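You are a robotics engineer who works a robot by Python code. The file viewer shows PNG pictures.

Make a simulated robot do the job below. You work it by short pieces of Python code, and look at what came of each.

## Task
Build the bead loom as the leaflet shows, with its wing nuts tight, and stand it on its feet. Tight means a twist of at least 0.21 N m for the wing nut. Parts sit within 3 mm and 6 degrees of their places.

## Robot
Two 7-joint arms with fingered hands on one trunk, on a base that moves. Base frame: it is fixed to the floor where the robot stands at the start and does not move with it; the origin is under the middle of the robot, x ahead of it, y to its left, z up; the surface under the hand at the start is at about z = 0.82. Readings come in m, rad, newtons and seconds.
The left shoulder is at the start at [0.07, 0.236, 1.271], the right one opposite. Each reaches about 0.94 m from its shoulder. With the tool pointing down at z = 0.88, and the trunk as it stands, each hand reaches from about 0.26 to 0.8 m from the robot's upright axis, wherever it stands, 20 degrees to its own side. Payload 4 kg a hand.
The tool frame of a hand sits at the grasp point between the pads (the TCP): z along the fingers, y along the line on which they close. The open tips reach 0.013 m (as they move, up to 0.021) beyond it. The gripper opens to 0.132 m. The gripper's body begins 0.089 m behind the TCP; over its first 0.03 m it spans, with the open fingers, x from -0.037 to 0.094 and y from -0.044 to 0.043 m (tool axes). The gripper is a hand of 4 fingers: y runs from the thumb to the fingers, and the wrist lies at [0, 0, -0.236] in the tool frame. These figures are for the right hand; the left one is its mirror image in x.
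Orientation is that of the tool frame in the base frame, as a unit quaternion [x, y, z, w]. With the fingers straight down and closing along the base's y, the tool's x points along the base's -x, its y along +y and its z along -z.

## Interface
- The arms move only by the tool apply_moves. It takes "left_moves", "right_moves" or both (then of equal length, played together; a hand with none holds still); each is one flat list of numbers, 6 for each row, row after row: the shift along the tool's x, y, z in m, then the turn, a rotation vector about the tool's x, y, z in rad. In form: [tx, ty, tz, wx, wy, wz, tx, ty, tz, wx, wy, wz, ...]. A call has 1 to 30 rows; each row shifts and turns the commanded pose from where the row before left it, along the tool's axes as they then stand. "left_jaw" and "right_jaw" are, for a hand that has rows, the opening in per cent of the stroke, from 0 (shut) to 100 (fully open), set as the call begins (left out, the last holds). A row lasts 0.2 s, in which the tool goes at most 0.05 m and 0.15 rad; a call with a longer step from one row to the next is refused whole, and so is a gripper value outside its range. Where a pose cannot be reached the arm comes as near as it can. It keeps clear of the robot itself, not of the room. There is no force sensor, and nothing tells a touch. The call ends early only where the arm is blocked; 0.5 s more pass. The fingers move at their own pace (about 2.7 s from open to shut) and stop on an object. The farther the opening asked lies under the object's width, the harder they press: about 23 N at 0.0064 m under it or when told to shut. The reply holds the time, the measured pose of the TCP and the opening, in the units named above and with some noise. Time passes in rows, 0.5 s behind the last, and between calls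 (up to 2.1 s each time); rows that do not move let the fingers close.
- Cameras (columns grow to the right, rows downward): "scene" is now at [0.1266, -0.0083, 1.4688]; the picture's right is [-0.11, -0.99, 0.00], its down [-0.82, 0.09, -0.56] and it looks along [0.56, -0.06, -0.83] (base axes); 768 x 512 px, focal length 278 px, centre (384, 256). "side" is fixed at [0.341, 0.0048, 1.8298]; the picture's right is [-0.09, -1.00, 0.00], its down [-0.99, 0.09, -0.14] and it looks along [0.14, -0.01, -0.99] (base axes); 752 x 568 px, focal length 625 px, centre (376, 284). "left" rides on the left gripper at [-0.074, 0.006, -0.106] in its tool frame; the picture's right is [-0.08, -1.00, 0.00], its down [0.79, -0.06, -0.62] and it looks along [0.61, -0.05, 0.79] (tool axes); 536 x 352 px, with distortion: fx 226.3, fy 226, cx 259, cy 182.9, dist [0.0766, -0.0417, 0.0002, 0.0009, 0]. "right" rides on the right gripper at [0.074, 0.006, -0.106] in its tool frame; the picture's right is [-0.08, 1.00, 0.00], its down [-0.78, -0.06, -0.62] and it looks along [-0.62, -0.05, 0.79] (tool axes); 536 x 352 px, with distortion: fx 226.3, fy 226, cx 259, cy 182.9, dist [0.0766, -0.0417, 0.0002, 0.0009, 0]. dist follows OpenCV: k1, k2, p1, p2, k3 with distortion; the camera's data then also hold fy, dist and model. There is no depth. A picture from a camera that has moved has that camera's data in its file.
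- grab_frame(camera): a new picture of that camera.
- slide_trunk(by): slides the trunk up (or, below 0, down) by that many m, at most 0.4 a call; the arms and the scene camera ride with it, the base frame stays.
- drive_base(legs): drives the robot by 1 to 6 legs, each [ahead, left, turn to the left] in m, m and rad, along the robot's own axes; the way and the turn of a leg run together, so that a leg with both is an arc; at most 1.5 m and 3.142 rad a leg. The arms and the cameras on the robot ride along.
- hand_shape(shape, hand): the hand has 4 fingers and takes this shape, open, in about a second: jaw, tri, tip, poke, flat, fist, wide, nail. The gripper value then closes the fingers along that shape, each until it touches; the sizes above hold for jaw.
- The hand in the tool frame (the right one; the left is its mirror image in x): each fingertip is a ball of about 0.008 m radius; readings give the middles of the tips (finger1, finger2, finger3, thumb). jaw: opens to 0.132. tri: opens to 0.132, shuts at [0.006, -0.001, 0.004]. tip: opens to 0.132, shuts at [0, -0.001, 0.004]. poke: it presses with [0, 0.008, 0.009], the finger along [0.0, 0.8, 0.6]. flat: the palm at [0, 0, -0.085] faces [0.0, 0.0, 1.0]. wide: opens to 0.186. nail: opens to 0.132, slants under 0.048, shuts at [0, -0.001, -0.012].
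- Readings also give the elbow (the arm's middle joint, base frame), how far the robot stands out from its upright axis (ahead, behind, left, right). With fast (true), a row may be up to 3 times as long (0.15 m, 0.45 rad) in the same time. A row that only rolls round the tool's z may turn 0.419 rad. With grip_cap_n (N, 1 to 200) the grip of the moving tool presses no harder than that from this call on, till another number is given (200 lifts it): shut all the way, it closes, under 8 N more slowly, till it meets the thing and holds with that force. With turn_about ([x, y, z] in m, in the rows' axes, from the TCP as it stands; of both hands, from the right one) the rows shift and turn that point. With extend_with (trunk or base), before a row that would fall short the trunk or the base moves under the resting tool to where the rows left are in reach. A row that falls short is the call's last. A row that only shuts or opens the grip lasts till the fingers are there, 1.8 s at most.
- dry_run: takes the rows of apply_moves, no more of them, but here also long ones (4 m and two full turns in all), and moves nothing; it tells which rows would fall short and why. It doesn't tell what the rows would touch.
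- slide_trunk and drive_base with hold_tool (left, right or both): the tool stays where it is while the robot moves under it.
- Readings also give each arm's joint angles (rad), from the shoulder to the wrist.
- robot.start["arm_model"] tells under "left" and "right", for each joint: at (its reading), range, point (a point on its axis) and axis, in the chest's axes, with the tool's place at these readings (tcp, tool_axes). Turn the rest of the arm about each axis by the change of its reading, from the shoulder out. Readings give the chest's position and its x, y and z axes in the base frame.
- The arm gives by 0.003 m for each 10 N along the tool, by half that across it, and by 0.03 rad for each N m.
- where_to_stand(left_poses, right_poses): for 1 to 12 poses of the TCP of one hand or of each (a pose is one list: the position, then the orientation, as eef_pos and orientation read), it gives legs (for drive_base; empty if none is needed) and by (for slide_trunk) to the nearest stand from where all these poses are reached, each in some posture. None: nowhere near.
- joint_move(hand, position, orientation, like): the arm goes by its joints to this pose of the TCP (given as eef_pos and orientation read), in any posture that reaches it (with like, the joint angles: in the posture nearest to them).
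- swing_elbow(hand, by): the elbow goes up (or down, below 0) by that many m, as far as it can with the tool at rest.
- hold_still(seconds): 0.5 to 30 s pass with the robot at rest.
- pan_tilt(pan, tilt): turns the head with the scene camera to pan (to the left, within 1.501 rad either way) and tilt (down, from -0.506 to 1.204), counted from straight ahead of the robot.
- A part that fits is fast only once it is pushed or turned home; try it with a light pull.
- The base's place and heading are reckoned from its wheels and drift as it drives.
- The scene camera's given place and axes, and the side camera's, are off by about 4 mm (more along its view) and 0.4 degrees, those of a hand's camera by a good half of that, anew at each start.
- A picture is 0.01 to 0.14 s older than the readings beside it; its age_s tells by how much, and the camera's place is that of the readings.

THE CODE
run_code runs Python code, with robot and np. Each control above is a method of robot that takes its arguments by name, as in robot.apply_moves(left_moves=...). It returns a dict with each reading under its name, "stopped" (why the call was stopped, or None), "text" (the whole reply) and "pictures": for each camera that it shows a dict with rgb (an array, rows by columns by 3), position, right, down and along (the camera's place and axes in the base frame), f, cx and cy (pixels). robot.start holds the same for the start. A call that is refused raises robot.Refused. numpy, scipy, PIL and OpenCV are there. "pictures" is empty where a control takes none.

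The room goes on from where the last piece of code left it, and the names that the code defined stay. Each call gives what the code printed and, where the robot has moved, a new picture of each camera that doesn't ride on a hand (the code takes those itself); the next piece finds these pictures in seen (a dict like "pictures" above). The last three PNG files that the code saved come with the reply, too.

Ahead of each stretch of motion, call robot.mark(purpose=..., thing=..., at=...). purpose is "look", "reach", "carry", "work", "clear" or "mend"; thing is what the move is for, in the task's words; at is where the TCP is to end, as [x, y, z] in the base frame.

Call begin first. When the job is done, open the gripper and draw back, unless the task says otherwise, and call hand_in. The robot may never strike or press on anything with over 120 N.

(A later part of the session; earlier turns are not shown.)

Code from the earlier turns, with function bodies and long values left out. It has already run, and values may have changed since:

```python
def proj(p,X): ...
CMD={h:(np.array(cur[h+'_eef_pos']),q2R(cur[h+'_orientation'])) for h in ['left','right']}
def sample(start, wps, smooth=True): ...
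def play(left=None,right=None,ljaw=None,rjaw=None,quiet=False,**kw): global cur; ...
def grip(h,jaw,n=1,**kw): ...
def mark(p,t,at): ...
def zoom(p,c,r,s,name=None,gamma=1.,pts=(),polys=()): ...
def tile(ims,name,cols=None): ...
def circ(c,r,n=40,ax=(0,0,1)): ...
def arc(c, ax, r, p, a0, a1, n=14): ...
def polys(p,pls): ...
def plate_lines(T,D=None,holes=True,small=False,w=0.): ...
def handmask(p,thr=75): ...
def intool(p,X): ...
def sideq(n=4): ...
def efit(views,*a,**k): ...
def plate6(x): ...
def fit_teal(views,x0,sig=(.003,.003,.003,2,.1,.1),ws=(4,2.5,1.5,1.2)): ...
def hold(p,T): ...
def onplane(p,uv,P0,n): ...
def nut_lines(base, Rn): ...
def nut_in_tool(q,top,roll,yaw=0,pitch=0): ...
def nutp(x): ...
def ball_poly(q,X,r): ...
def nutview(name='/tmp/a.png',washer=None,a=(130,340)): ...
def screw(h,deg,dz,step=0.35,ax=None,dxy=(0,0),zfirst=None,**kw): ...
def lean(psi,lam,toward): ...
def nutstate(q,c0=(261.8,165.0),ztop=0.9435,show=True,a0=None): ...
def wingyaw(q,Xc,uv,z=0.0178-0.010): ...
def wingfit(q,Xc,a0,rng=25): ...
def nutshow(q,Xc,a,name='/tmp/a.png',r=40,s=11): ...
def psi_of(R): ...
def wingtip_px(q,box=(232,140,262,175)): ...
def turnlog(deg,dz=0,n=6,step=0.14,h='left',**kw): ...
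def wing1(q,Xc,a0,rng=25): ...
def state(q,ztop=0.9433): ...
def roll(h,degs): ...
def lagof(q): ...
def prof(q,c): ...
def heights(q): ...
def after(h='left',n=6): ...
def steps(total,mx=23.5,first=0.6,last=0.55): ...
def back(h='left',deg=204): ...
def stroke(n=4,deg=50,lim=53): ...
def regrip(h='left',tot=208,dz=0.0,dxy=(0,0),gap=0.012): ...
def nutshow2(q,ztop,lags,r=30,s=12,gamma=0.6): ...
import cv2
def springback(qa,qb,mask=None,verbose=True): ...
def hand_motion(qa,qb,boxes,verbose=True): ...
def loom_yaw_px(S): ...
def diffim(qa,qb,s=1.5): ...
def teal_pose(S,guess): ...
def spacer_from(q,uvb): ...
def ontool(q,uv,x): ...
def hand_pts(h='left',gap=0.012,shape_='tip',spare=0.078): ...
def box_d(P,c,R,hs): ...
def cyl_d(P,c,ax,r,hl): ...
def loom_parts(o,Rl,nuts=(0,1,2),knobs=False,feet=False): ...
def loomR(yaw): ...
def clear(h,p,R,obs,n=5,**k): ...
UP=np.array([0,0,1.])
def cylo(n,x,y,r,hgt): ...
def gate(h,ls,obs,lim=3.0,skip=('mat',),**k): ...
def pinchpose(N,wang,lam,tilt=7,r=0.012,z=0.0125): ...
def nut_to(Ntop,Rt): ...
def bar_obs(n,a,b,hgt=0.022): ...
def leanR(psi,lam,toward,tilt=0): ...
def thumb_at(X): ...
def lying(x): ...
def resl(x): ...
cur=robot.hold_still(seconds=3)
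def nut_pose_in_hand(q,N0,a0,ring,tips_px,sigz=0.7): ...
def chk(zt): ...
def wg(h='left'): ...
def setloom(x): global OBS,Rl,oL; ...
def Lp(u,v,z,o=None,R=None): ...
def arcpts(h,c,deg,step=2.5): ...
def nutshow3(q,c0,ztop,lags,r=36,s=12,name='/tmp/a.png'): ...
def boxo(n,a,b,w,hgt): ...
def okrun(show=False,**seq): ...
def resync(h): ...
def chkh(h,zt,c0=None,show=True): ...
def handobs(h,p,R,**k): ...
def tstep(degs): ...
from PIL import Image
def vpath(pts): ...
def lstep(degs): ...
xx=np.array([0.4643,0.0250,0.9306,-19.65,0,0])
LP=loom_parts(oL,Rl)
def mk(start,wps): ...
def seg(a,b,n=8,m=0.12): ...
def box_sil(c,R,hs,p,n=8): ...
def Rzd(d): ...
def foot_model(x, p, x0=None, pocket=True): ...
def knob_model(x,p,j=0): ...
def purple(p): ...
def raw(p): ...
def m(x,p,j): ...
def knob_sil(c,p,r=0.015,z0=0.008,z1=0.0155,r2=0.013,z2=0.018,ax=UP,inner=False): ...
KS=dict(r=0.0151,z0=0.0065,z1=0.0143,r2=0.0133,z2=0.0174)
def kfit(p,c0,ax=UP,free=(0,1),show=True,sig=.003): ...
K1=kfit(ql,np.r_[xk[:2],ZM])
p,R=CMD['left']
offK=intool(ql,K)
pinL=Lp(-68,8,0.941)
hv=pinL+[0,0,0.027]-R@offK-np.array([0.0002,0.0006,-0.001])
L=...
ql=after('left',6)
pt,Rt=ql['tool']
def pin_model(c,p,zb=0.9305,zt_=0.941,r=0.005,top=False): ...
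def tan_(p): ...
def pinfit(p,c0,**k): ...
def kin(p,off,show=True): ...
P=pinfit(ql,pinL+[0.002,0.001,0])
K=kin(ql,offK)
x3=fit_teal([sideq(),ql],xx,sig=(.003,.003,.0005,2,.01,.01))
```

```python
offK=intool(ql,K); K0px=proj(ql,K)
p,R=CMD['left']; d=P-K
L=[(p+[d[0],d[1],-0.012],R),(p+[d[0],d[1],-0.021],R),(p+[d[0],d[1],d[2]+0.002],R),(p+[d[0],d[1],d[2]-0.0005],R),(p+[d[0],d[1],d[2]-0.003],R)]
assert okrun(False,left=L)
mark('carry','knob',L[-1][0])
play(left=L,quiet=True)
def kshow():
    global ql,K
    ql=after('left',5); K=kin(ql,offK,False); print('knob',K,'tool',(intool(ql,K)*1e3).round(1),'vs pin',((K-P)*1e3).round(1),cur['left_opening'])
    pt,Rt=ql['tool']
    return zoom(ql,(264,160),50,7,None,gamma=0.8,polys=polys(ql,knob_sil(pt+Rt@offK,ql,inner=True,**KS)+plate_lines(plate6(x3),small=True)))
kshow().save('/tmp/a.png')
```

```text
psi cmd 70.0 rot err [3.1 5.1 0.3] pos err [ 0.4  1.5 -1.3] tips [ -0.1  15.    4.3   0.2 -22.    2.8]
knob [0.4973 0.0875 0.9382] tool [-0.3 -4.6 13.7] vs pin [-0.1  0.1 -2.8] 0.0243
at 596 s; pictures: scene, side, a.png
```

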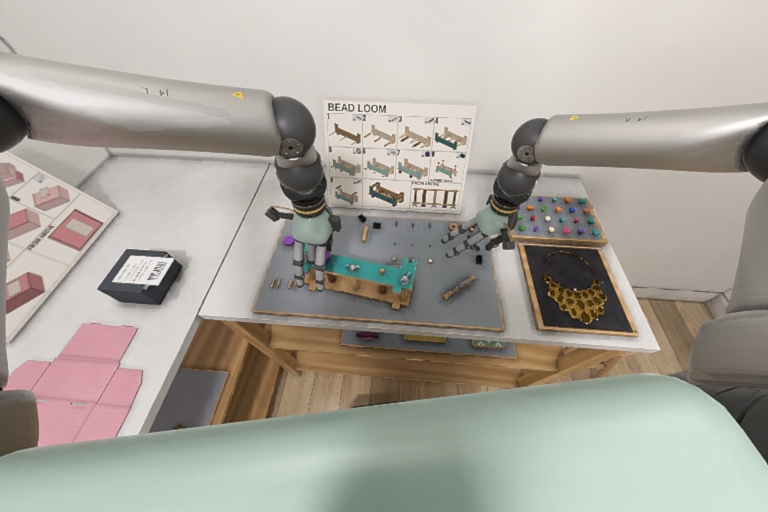

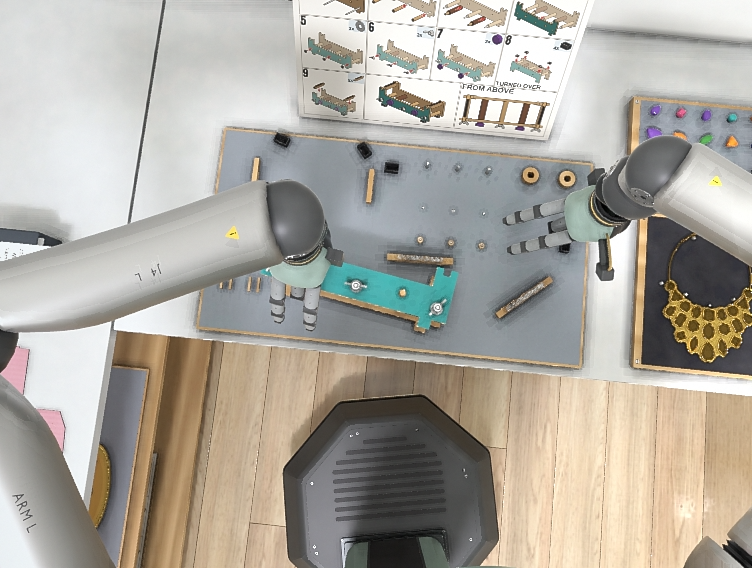

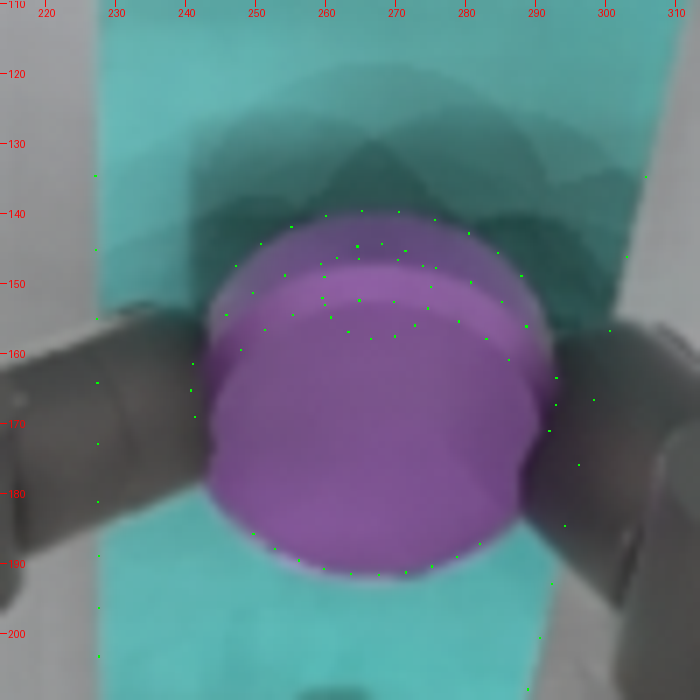

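```python
p,R=CMD['left']
L=[(p+[0,0,-z],R) for z in (0.002,0.004,0.006,0.007)]
mark('work','knob',L[-1][0])
play(left=L,quiet=True)
kshow().save('/tmp/a.png')
```

```text
psi cmd 70.0 rot err [ 2.   6.  -0.6] pos err [ 0.6  1.1 -1.1] tips [ -0.1  15.    4.3   0.2 -22.    2.8]
knob [0.497  0.0874 0.9313] tool [-0.4 -3.9 13.7] vs pin [-0.5 -0.  -9.7] 0.0235
at 597 s; pictures: scene, side, a.png
```

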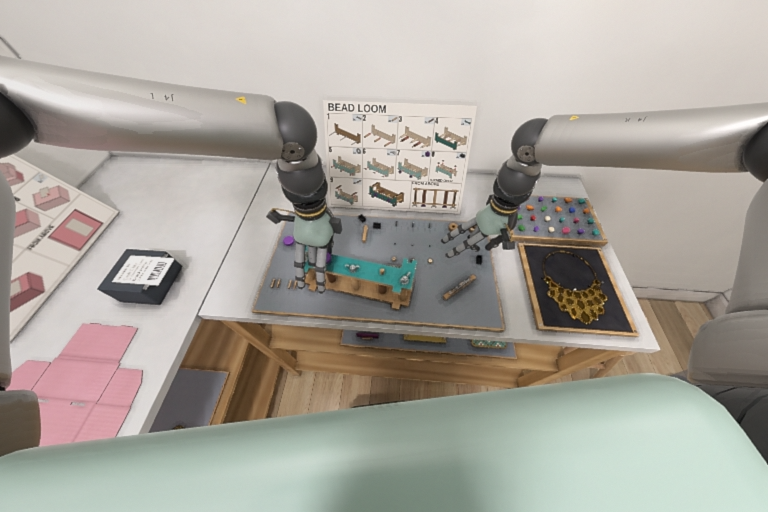

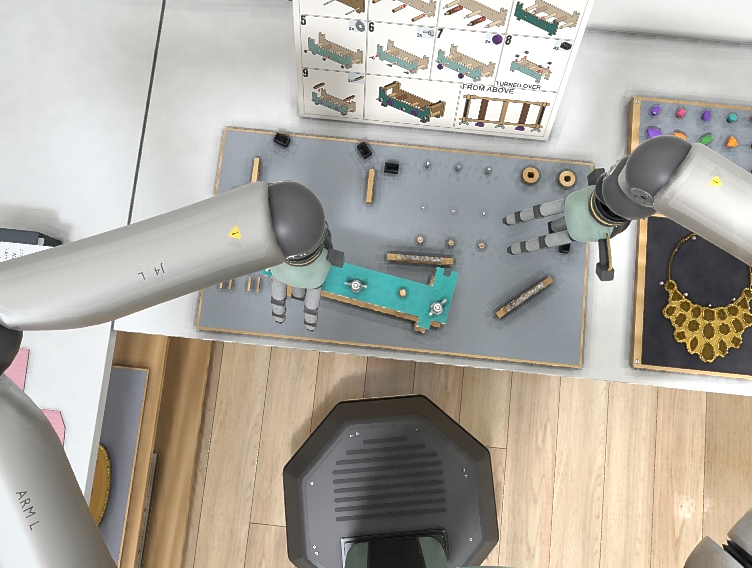

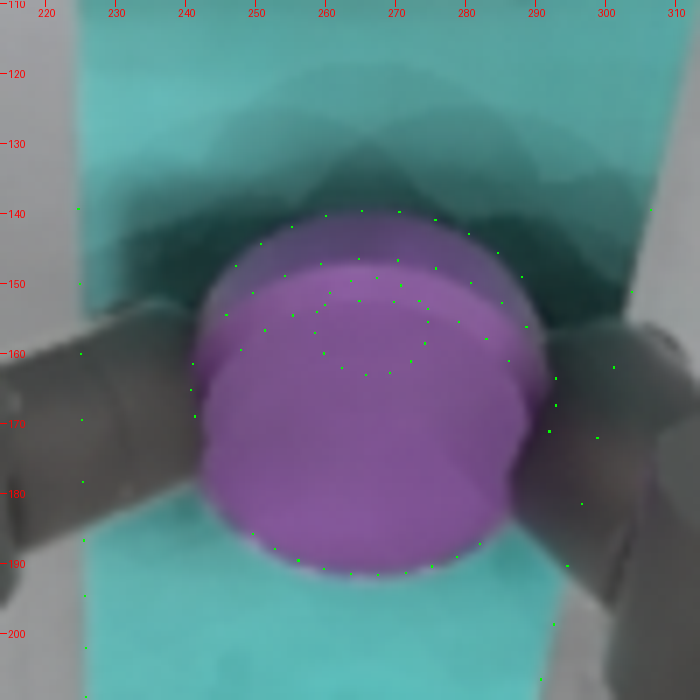

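```python
p,R=CMD['left']
L=[(p+[0,0,-z],R) for z in (0.001,0.0018)]
play(left=L,quiet=True)
kshow().save('/tmp/a.png')
```

```text
psi cmd 70.0 rot err [0.9 5.1 0.9] pos err [ 0.6  0.9 -0.2] tips [ -0.1  15.    4.3   0.2 -22.    2.8]
knob [0.4968 0.087  0.9305] tool [-0.2 -3.9 13.7] vs pin [ -0.6  -0.4 -10.5] 0.0229
at 598 s; pictures: scene, side, a.png
```

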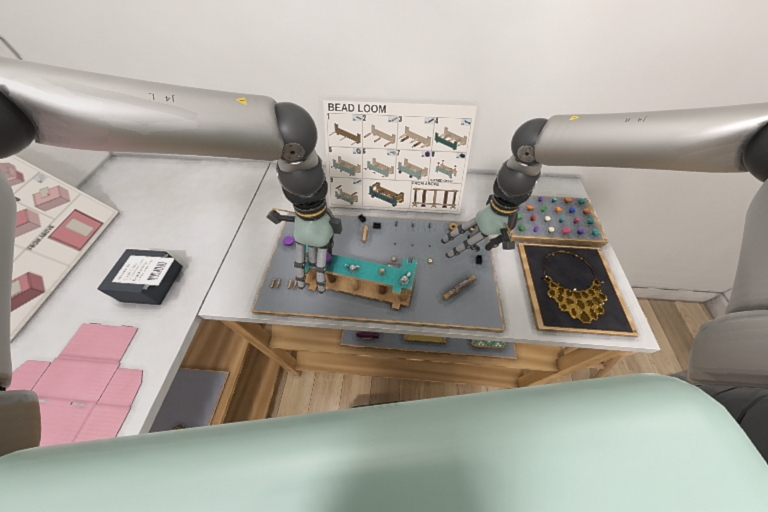

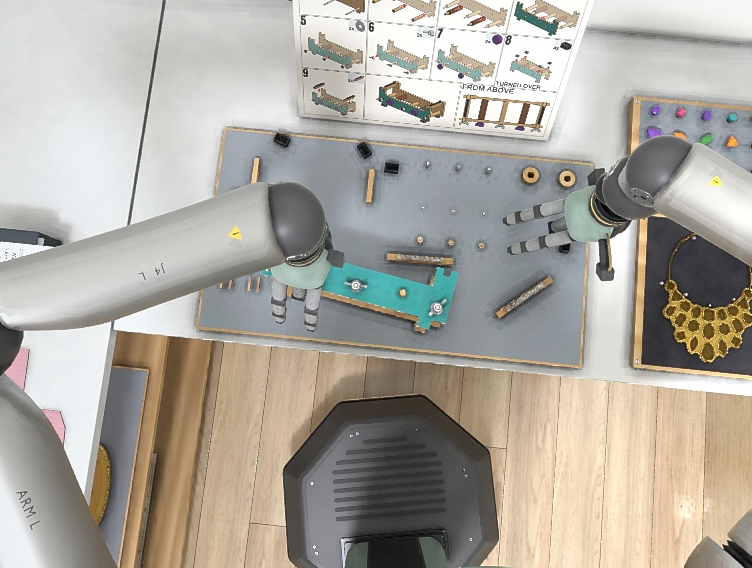

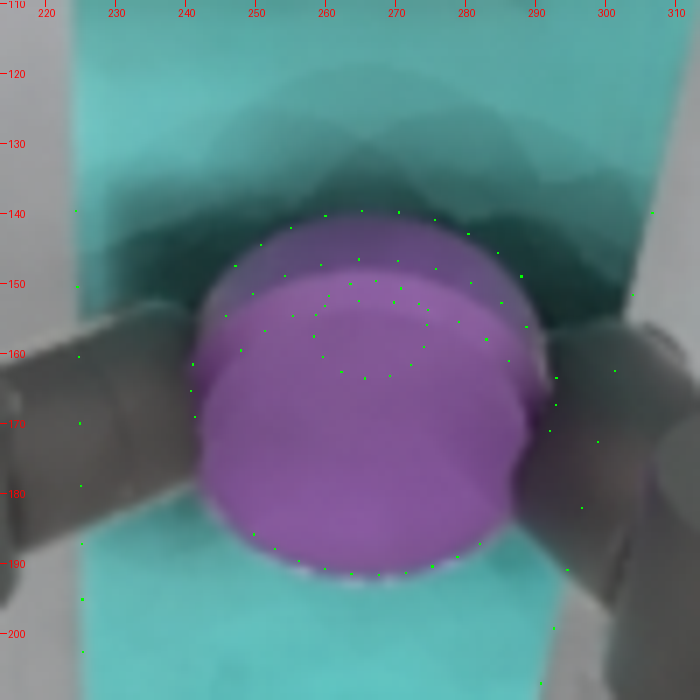

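```python
qA=ql; SA=sideq(4)
p,R=CMD['left']
L=[(p+[0,0,z],R) for z in (0.002,0.004,0.0055)]
mark('work','knob',L[-1][0])
play(left=L,quiet=True)
im=kshow()
tile([zoom(qA,(264,160),50,7,None,gamma=0.8),im],'/tmp/a.png')
x4=fit_teal([ql],x3,sig=(.003,.003,.005,2,.05,.05)); x5=fit_teal([qA],x3,sig=(.003,.003,.005,2,.05,.05))
```

```text
psi cmd 70.0 rot err [ 1.6  6.3 -0.7] pos err [ 0.1  1.4 -1. ] tips [ -0.1  15.    4.3   0.2 -22.    2.8]
knob [0.4965 0.0876 0.9351] tool [-0.3 -4.  13.7] vs pin [-1.   0.2 -5.9] 0.0229
efit [  0.4656   0.0265   0.93   -20.1861  -0.0027   0.0023] sd [ 0.03  0.03  0.08 20.37  2.13  0.55] rms px 0.36
efit [  0.4662   0.0265   0.9305 -20.1095  -0.0079   0.0016] sd [ 0.04  0.03  0.09 20.25  2.31  0.52] rms px 0.37
at 599 s; pictures: scene, side, a.png
```

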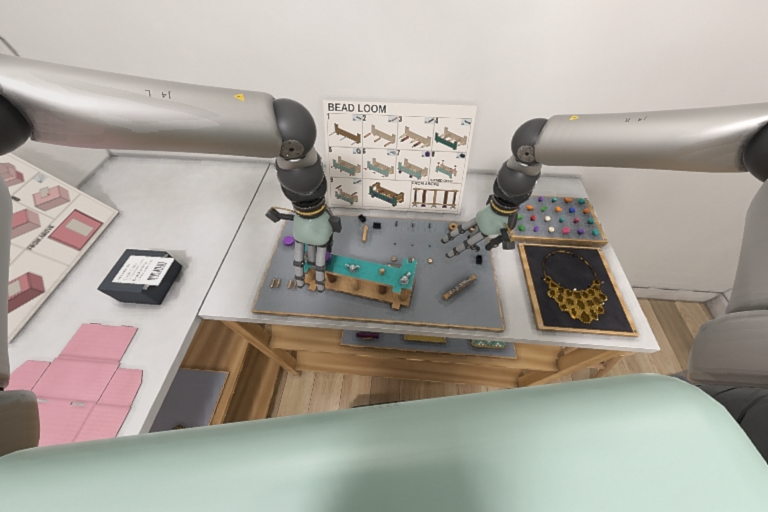

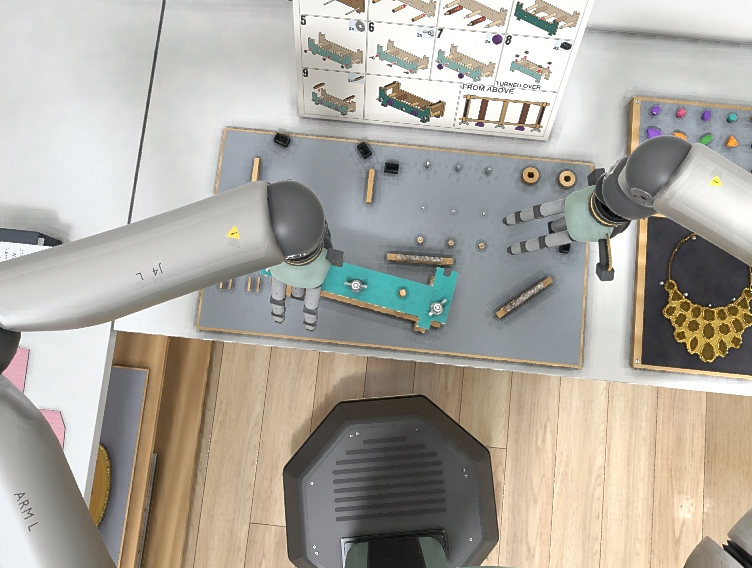

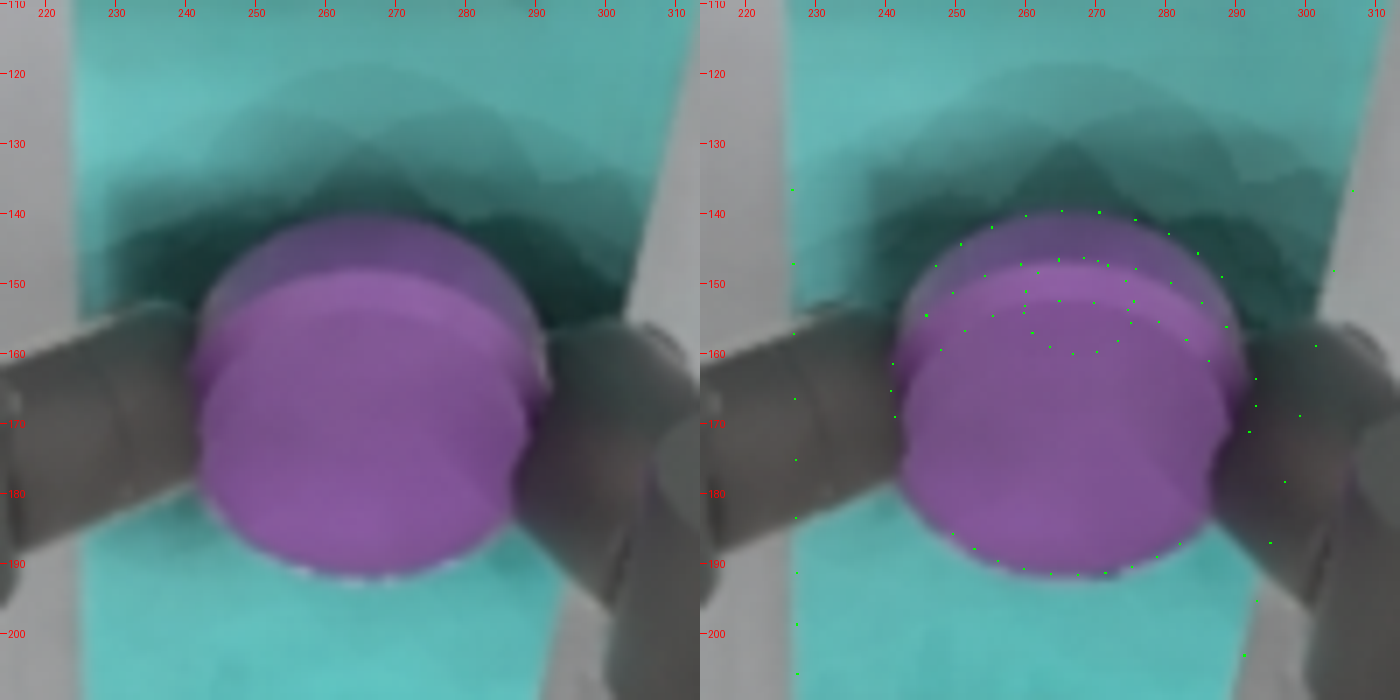

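```python
p,R=CMD['left']
L=[(p+[0,0,z],R) for z in (0.005,0.009,0.009,0.006,0.003,0.0,-0.003,-0.005)]
mark('mend','knob',L[-1][0])
play(left=L,quiet=True)
im=kshow(); Kseat=K.copy()
im.save('/tmp/a.png')
```

```text
psi cmd 70.0 rot err [1.7 5.6 0.9] pos err [ 0.5  0.8 -0.4] tips [ -0.1  15.    4.3  -0.3 -20.7   2.5]
knob [0.4969 0.0869 0.9308] tool [-0.2 -4.1 13.7] vs pin [ -0.5  -0.5 -10.2] 0.0229
at 601 s; pictures: scene, side, a.png
```

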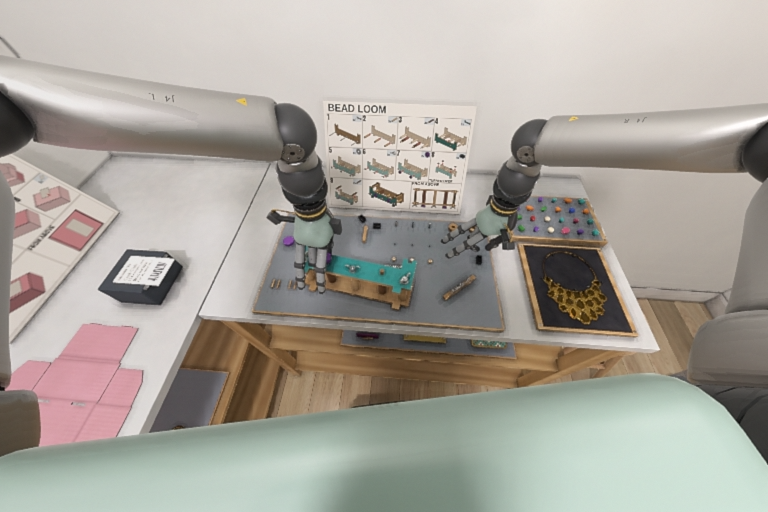

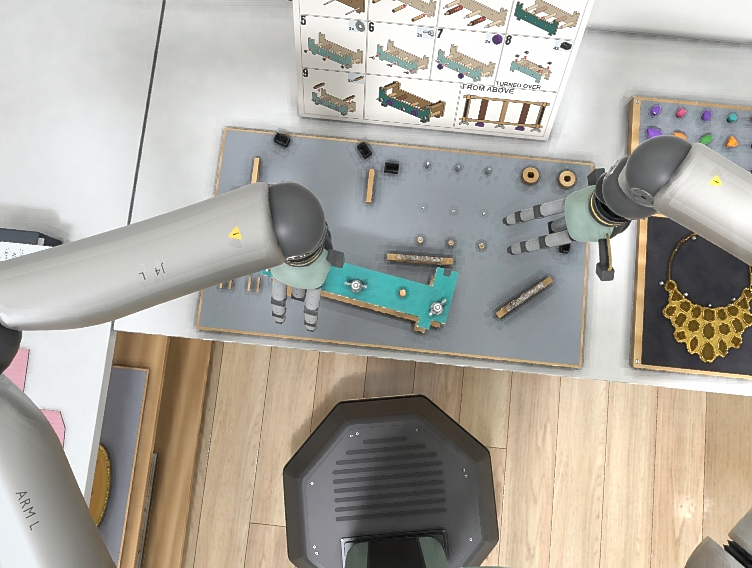

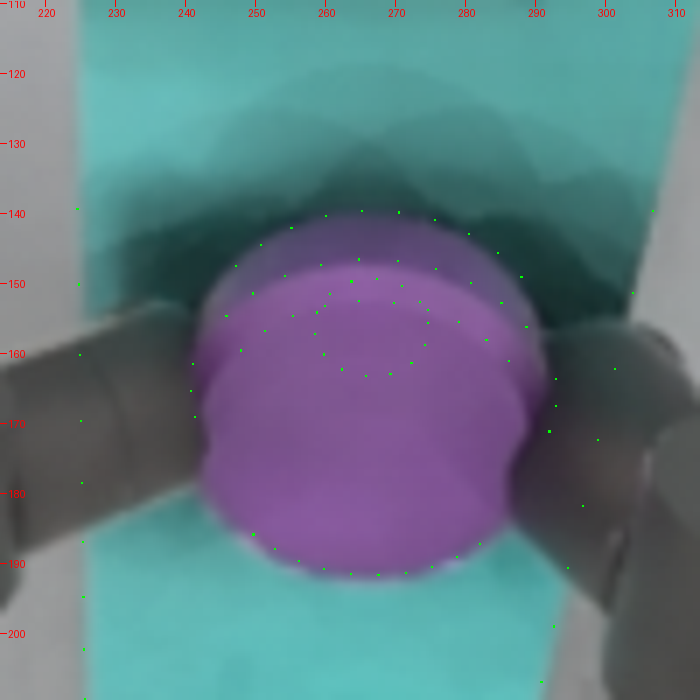

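```python
p,R=CMD['left']; bl=np.array([0.0005,0.001,-0.001])
sh=R@np.array([0,-0.0029,0]); sh[2]=0
mark('work','knob',p+sh+[0,0,0.016])
play(left=[(p,R),(p+sh*.5,R),(p+sh+[0,0,0.003],R),(p+sh+[0,0,0.012],R),(p+sh+[0,0,0.021],R)],ljaw=0.040,quiet=True)
q1=after('left',5); Kf=kfit(q1,Kseat,free=(0,1,2)); print(Kf); Kf=kfit(q1,np.r_[Kseat[:2],0.9312]); print(Kf)
zoom(q1,(264,150),50,7,'/tmp/a.png',gamma=0.8,polys=polys(q1,knob_sil(Kf,q1,inner=True,**KS)+plate_lines(plate6(x3),small=True)))
```

```text
psi cmd 70.0 rot err [2.6 5.9 0.4] pos err [-0.   0.6 -1.8] tips [ -0.5  27.6   5.4  -0.1 -29.9   3.7]
efit [0.4967 0.0863 0.9318] sd [0.1  0.21 0.41] rms px 0.25
[0.4967 0.0863 0.9318]
efit [0.4966 0.086 ] sd [0.08 0.06] rms px 0.31
[0.4966 0.086  0.9312]
at 604 s; pictures: scene, side, a.png
```

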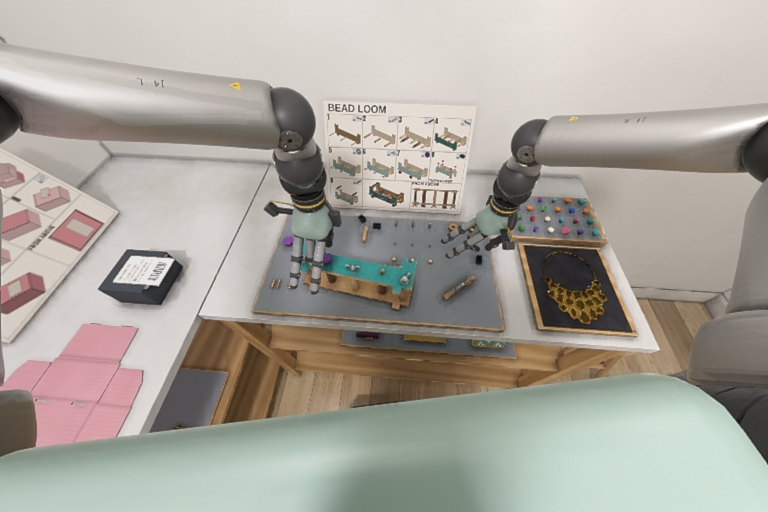

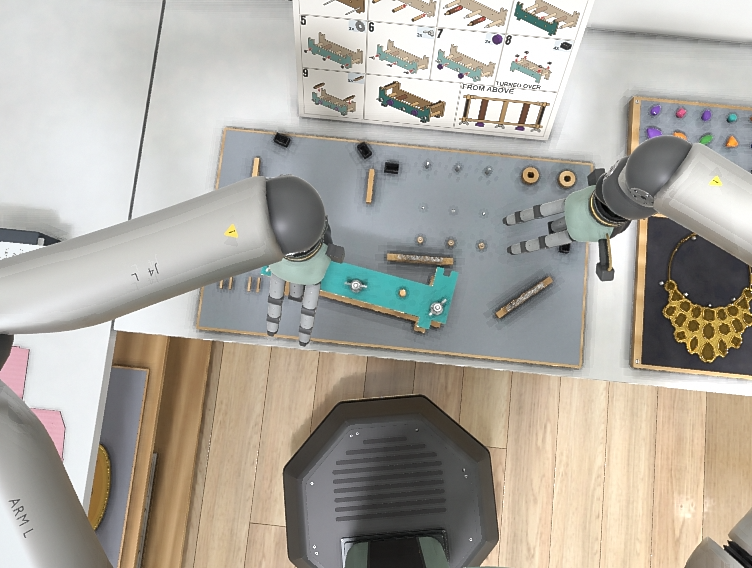

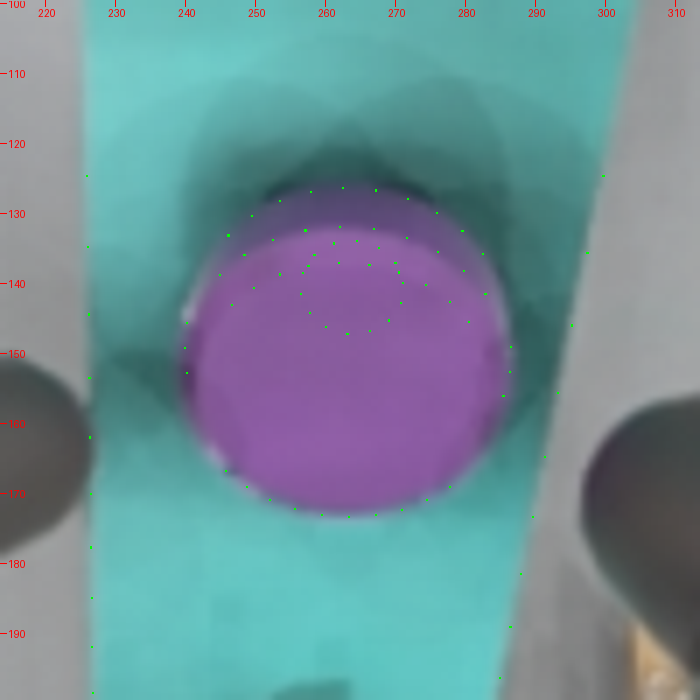

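```python
p,R=CMD['left']
play(left=[(p+[0,0,0.002],R)]*3,ljaw=0.002,grip_cap_n=200,quiet=True); print(cur['left_opening'],cur['left_fingertips'])
def pressrep(h='left'):
    q=after(h,4); pt=q['tool'][0]; print('   z',pt[2].round(4),'cmd',CMD[h][0][2].round(4),'open',cur[h+'_opening']); return q
play(left=[(p+[0,0,z],R) for z in (-0.001,-0.004,-0.007)],quiet=True)
q2=pressrep()
zoom(q2,(264,150),50,7,'/tmp/a.png',gamma=0.8,polys=polys(q2,knob_sil(Kf,q2,inner=True,**KS)+plate_lines(plate6(x3),small=True)))
```

```text
0.0153 [[-0.0225, 0.1001, -0.0103], [-0.0003, 0.0158, 0.0053], [0.023, 0.1028, -0.0119], [0.0, -0.0178, 0.0034]]
  psi cmd 70.0 rot err [0.4 1.6 1.6] pos err [1.3 0.4 0.7] tips [-0.6  4.5  5.3  0.2 -6.5  2. ]
   z 0.9598 cmd 0.9591 open 0.0001
at 606 s; pictures: scene, side, a.png
```

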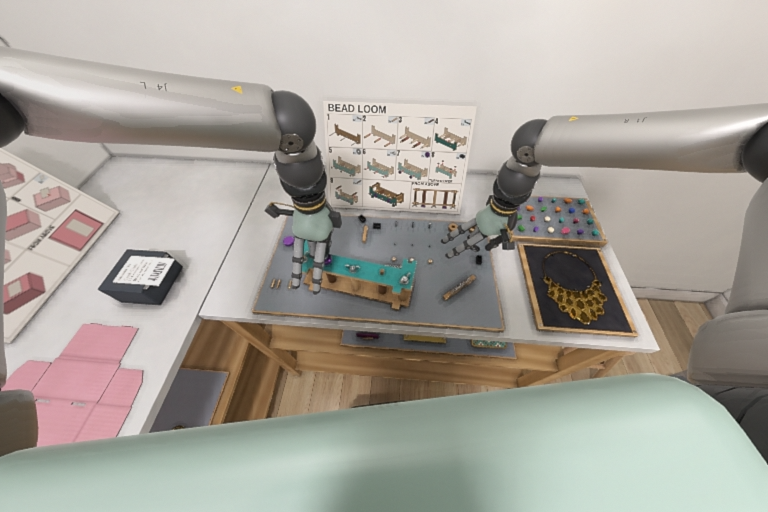

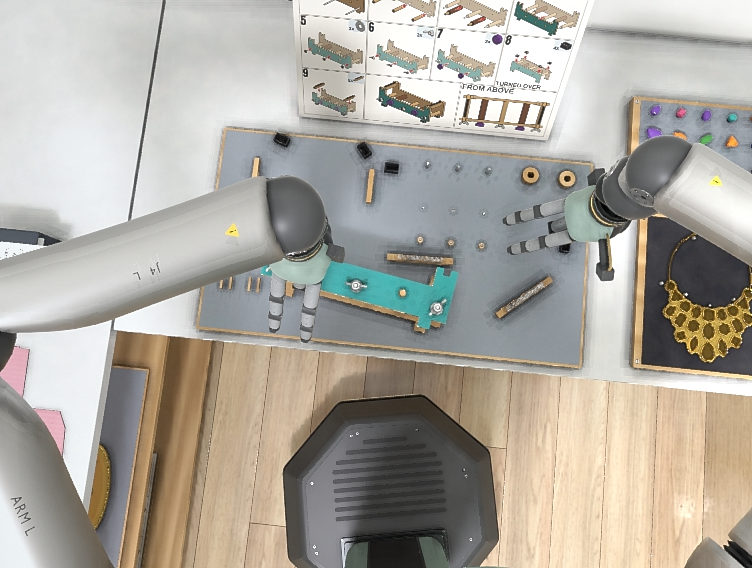

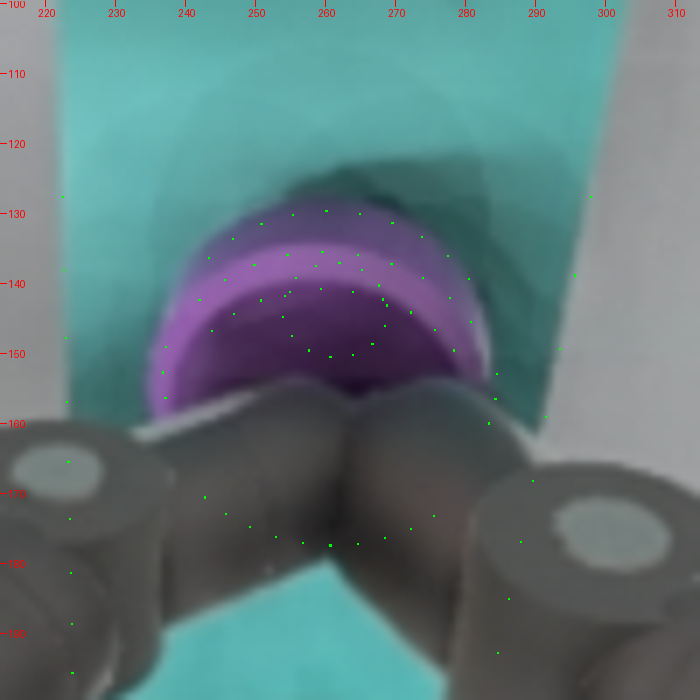

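```python
p2,R=CMD['left']
play(left=[(p2+[0,0,z],R) for z in (-0.003,-0.0065)],quiet=True)
q3=pressrep()
tile([zoom(q,(264,150),50,7,None,gamma=0.8,polys=polys(q,knob_sil(Kf,q,inner=True,**KS)[:1]+knob_sil(Kf,q,inner=True,**KS)[4:])) for q in (q2,q3)],'/tmp/a.png')
```

```text
psi cmd 70.0 rot err [-0.9 -4.4  0.6] pos err [ 1.  -0.2  7.1] tips [-0.6  4.5  5.3  0.2 -6.5  2. ]
   z 0.9596 cmd 0.9526 open 0.0001
at 607 s; pictures: scene, side, a.png
```

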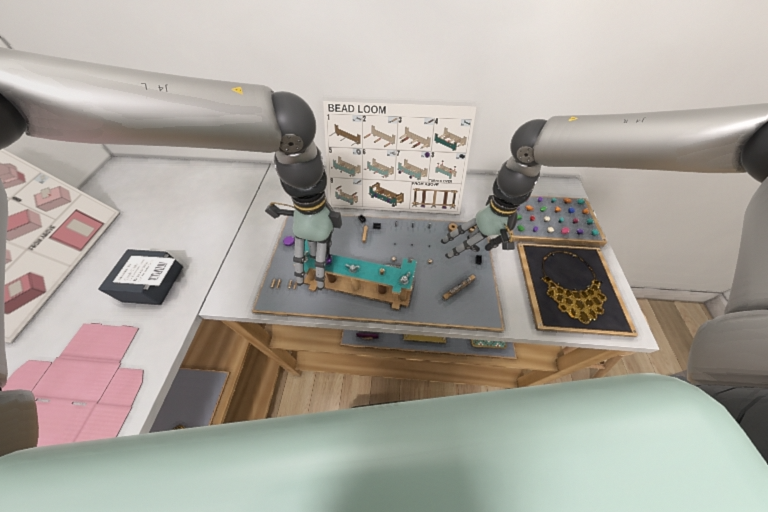

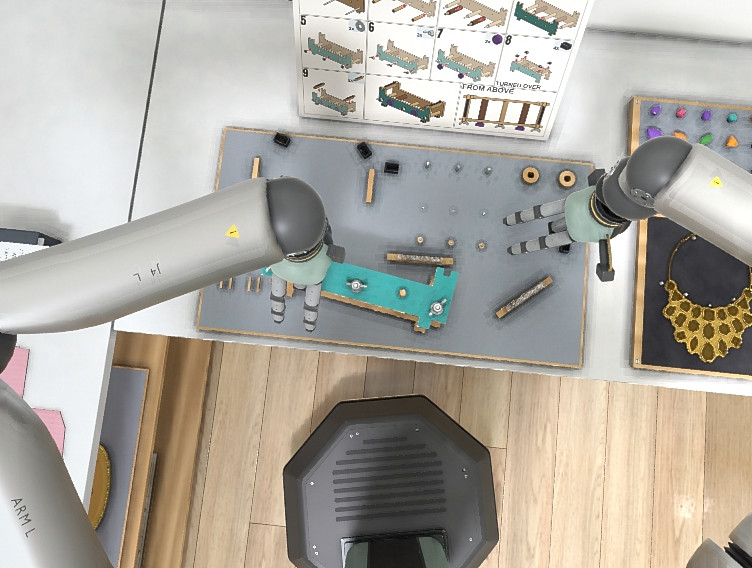

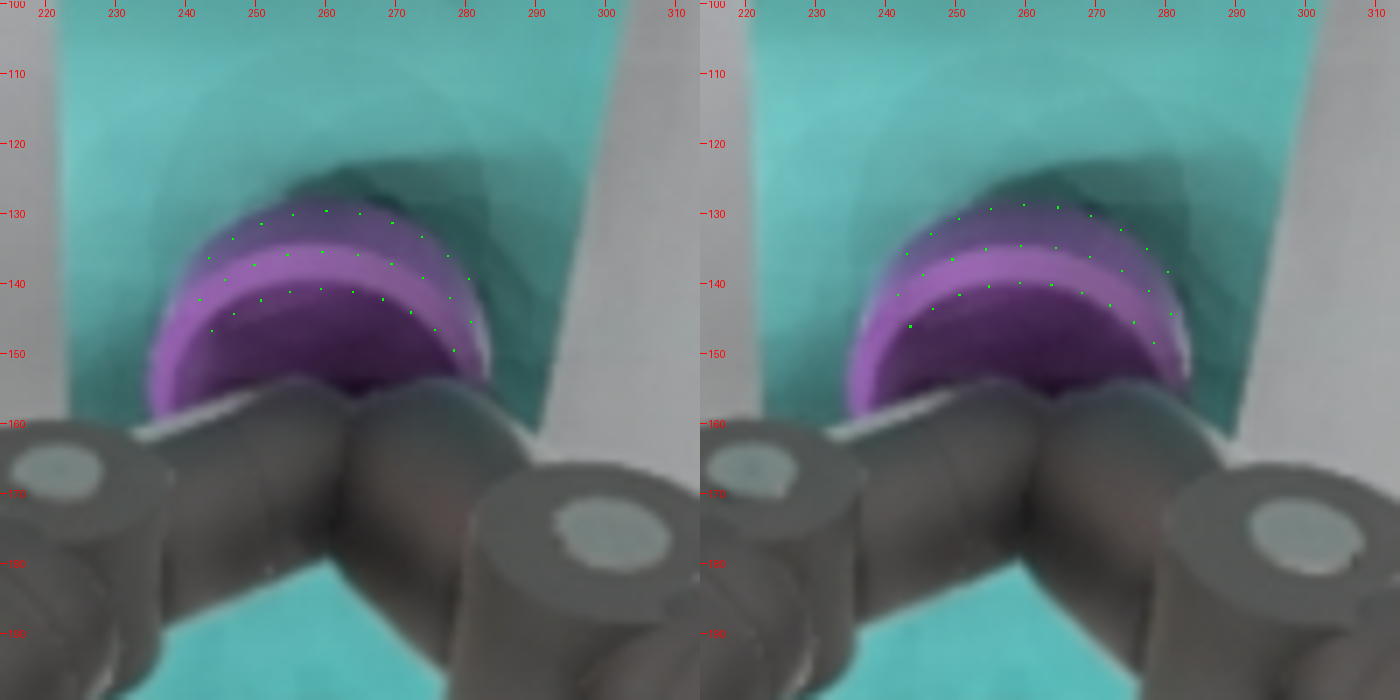

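```python
pc=np.r_[p2[:2],0.0]
play(left=[(pc+[0,0,z],R) for z in (0.958,0.9635,0.9645)],quiet=True)
play(left=[(pc+[0,0,0.9645],R)],ljaw=0.039,quiet=True)
q4=after('left',4); Kh=kfit(q4,np.r_[Kf[:2],0.9302]); print(Kh,(intool(q4,Kh)*1e3).round(1),cur['left_opening'])
T=intool(q4,Kh+[0,0,0.0103]); d=R@np.array([T[0],T[1]+0.0022,T[2]-0.0036]); print(d*1e3)
tg=pc+[0,0,0.9645]+d
assert abs(d[0])<.003 and abs(d[1])<.003 and tg[2]>0.9445
play(left=[(tg+[0,0,0.009],R),(tg+[0,0,0.002],R),(tg,R)],quiet=True)
grip('left',0,grip_cap_n=6,quiet=True)
qA=after('left',4)
play(left=[(tg+[0,0,0.002],R),(tg+[0,0,0.004],R)],quiet=True)
qB=after('left',4)
tile([zoom(q,(264,160),50,7,None,gamma=0.8,polys=polys(q,knob_sil(Kh,q,inner=True,**KS)+plate_lines(plate6(x3),small=True))) for q in (qA,qB)],'/tmp/a.png')
for q in (qA,qB): q['mask']=handmask(q,70); fit_teal([q],x3,sig=(.003,.003,.005,2,.05,.05))
```

```text
psi cmd 70.0 rot err [2.9 3.9 0.5] pos err [ 1.2  1.4 -0.5] tips [  0.4  27.6   5.    0.2 -28.8   4.4]
efit [0.4976 0.086 ] sd [0.09 0.06] rms px 0.32
[0.4976 0.086  0.9302] [ 1.2 -2.6 33.7] 0.0383
[ -1.2975  -0.7461 -19.8061]
  psi cmd 70.0 rot err [ 1.7  5.6 -0.7] pos err [ 0.3  1.1 -0.3] tips [  0.3  19.9   4.7  -0.6 -22.8   4.3]
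  psi cmd 70.0 rot err [ 1.9  6.2 -1. ] pos err [ 0.4  1.4 -1.2] tips [  0.3  19.9   4.7  -0.6 -22.8   4.3]
efit [  0.4662   0.0258   0.9303 -20.1619  -0.0091   0.0018] sd [ 0.04  0.03  0.09 20.41  2.43  0.52] rms px 0.35
efit [  0.4659   0.0264   0.9312 -20.1205   0.0015   0.0083] sd [ 0.04  0.04  0.08 20.28  2.02  0.52] rms px 0.40
at 612 s; pictures: scene, side, a.png
```

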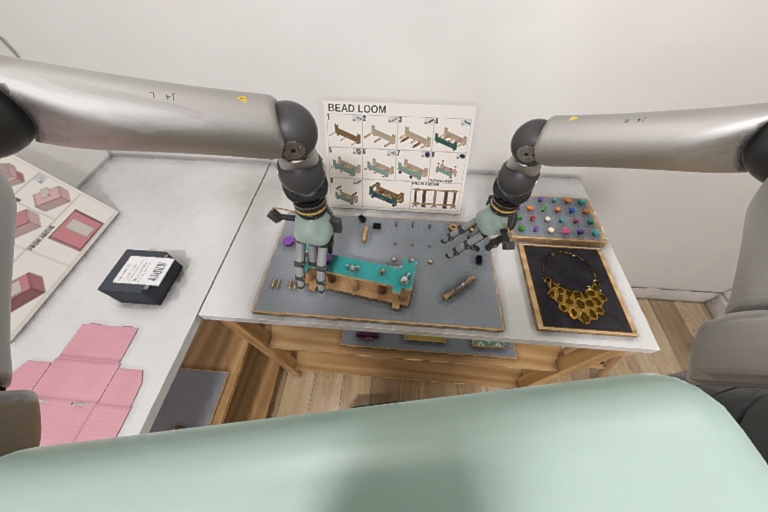

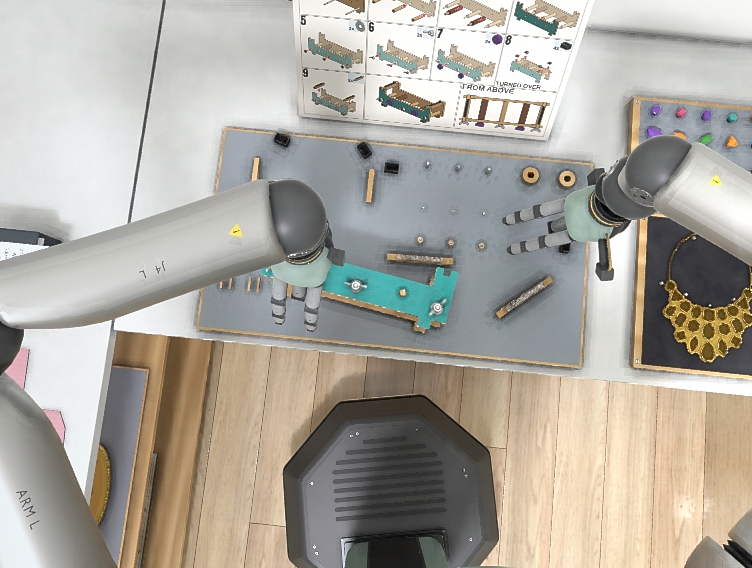

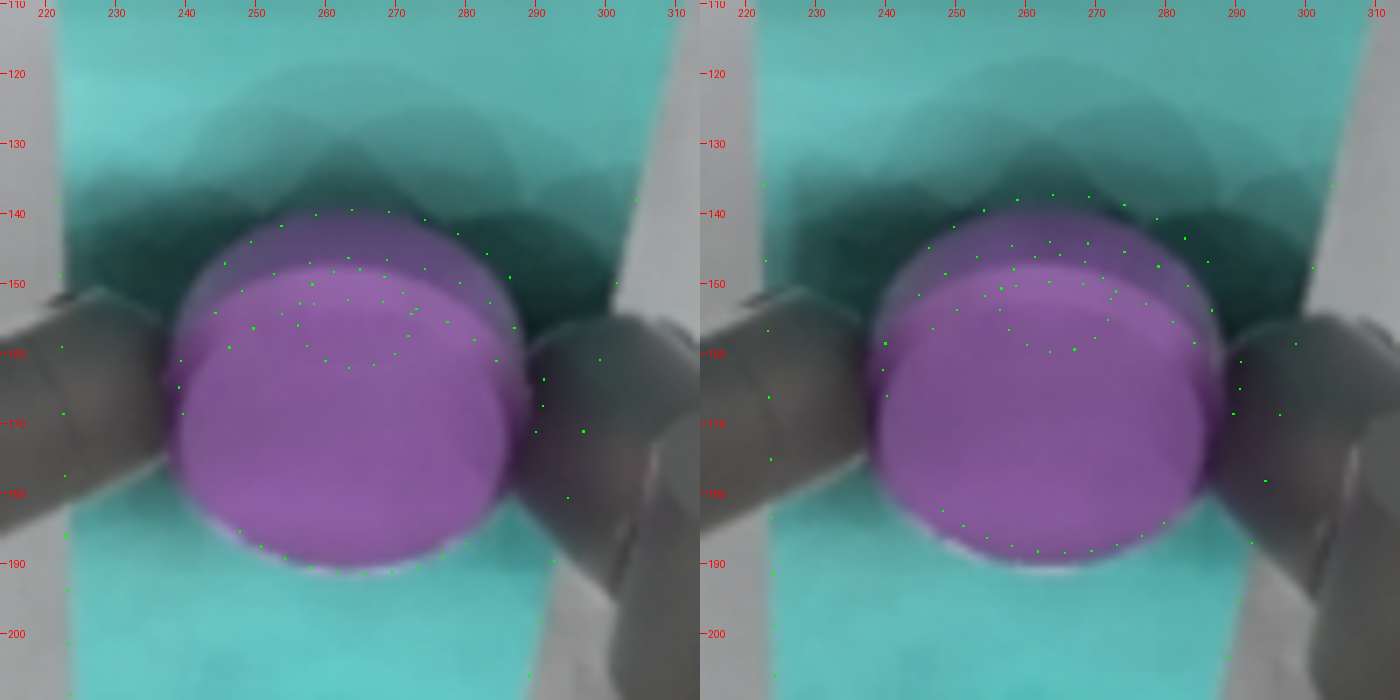

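```python
def flowat(a,b,c,r=12):
    u,v=np.round(c).astype(int); A=a['rgb'].astype(np.float32).mean(2); Bm=b['rgb'].astype(np.float32).mean(2)
    T=A[v-r:v+r,u-r:u+r].copy(); W=np.array([[1,0,u-r],[0,1,v-r]],np.float32)
    try: cc,W=cv2.findTransformECC(T,Bm,W,cv2.MOTION_TRANSLATION,(3,100,1e-5),None,1)
    except Exception as e: return None
    return np.round([W[0,2]-(u-r),W[1,2]-(v-r),cc],2)
for nm,X in (('left nut',Lp(-122,0,0.938)),('mid nut',Lp(0,0,0.938)),('left tab',Lp(-110,-32,0.93)),('right pin',Lp(68,8,0.936)),('knob2',np.array([0.636,0.2105,0.845])),('post',Lp(-107,30,0.93))):
    a=proj(qA,X); 
    if 14<a[0]<520 and 14<a[1]<338: print(nm,a.round(),'seen',flowat(qA,qB,a),'if still',(proj(qB,X)-a).round(2),'if +1mm',(proj(qB,X+[0,0,.001])-a).round(2))
print(qB['tool'][0]-qA['tool'][0])
Image.fromarray(np.vstack([qA['rgb'],qB['rgb']]).astype(np.uint8)).resize((1072,1408),Image.BICUBIC).save('/tmp/b.png')
```

```text
left nut [251.  59.] seen [-0.95 -0.5   0.97] if still [ 0.42 -0.64] if +1mm [ 0.25 -0.21]
mid nut [243. 237.] seen [-0.32 -2.2   0.93] if still [ 0.42 -2.97] if +1mm [ 0.29 -1.96]
left tab [187.  78.] seen [-0.01  2.41  0.99] if still [ 1.86 -0.94] if +1mm [ 1.28 -0.44]
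right pin [250. 282.] seen [ 0.17 -2.32  0.98] if still [ 0.29 -2.98] if +1mm [ 0.21 -1.99]
post [310.  95.] seen [-1.17 -0.37  0.99] if still [-0.89 -1.34] if +1mm [-0.67 -0.74]
[0.0001 0.0003 0.0031]
at 612 s; pictures: b.png
```

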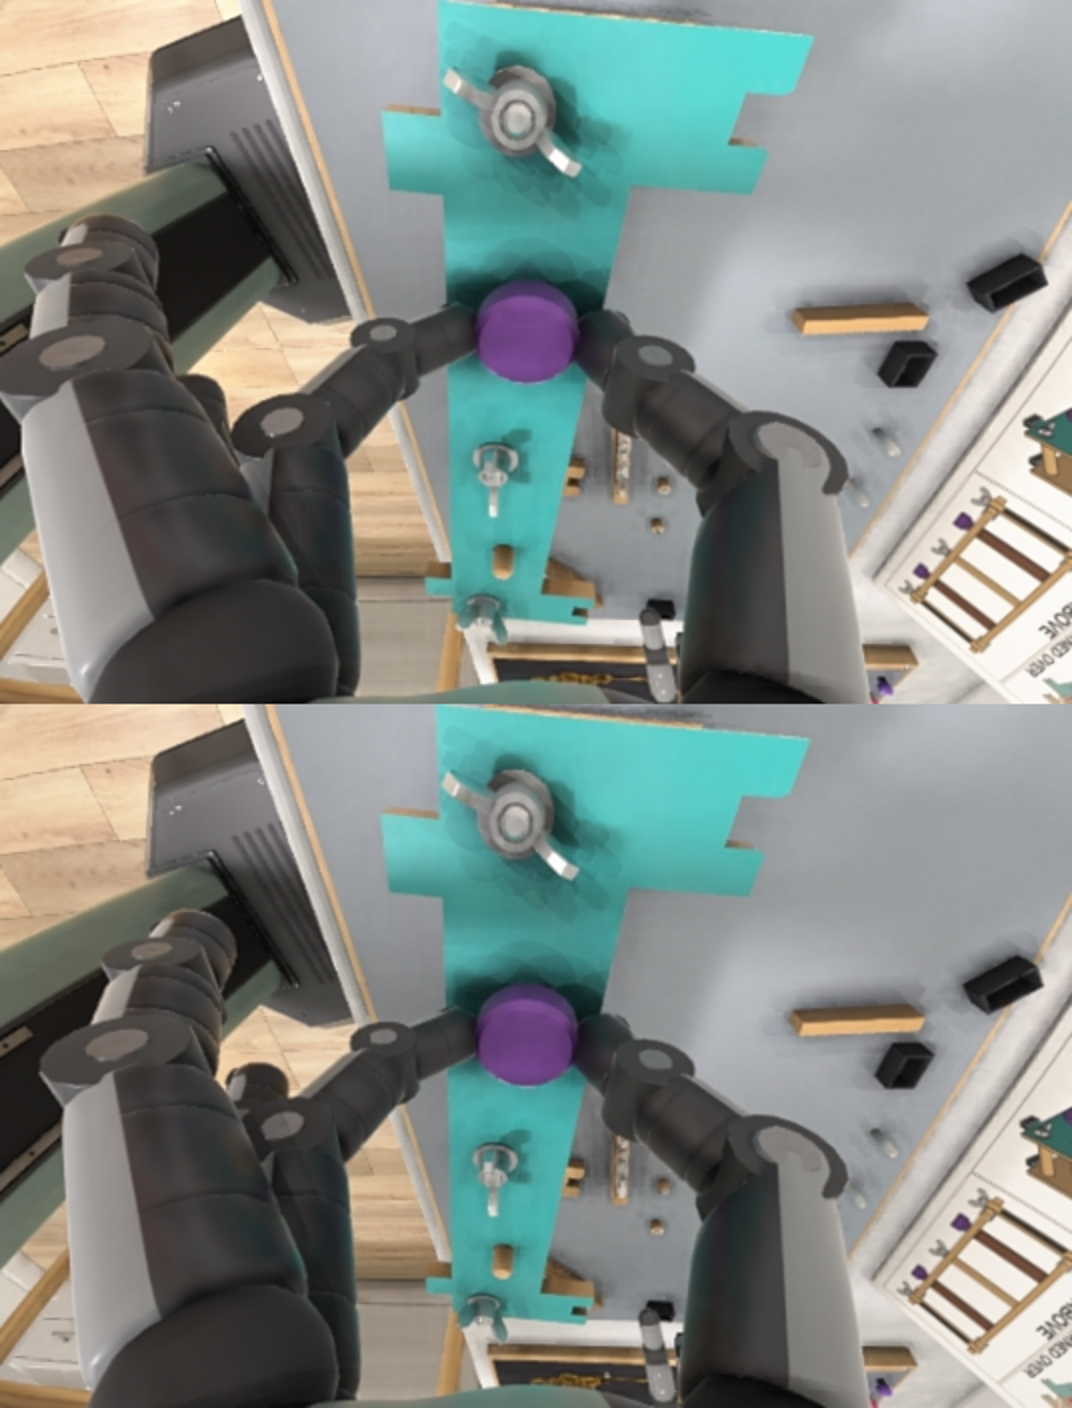

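```python
play(left=[(tg+[0,0,0.006],R),(tg+[0,0,0.008],R)],quiet=True)
qC=after('left',4)
for nm,X in (('left nut',Lp(-122,0,0.938)),('mid nut',Lp(0,0,0.938)),('right pin',Lp(68,8,0.936)),('post',Lp(-107,30,0.93))):
    a=proj(qB,X); print(nm,a.round(),'seen',flowat(qB,qC,a),'if still',(proj(qC,X)-a).round(2),'if +1mm',(proj(qC,X+[0,0,.001])-a).round(2))
print(qC['tool'][0]-qB['tool'][0]); qC['mask']=handmask(qC,70); fit_teal([qC],x3,sig=(.003,.003,.005,2,.05,.05))
tile([zoom(q,(264,160),50,7,None,gamma=0.8,polys=polys(q,knob_sil(Kh,q,inner=True,**KS)+plate_lines(plate6(x3),small=True))) for q in (qB,qC)],'/tmp/a.png')
```

```text
psi cmd 70.0 rot err [1.3 6.1 1.1] pos err [-0.1  1.3 -1.2] tips [  0.3  19.9   4.7  -0.6 -22.8   4.3]
left nut [252.  59.] seen [-0.55  0.38  0.96] if still [ 1.88 -2.27] if +1mm [ 1.73 -1.86]
mid nut [244. 234.] seen [ 0.34 -1.13  0.93] if still [ 0.91 -4.22] if +1mm [ 0.78 -3.25]
right pin [250. 279.] seen [ 0.63 -2.67  0.99] if still [ 0.51 -4.13] if +1mm [ 0.43 -3.17]
post [309.  94.] seen [0.05 0.78 0.98] if still [ 0.18 -2.7 ] if +1mm [ 0.41 -2.13]
[-0.0005 -0.0001  0.004 ]
efit [  0.4658   0.0263   0.9338 -19.8607   0.0024   0.0263] sd [ 0.04  0.03  0.08 20.24  2.22  0.53] rms px 0.39
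at 613 s; pictures: scene, side, a.png
```

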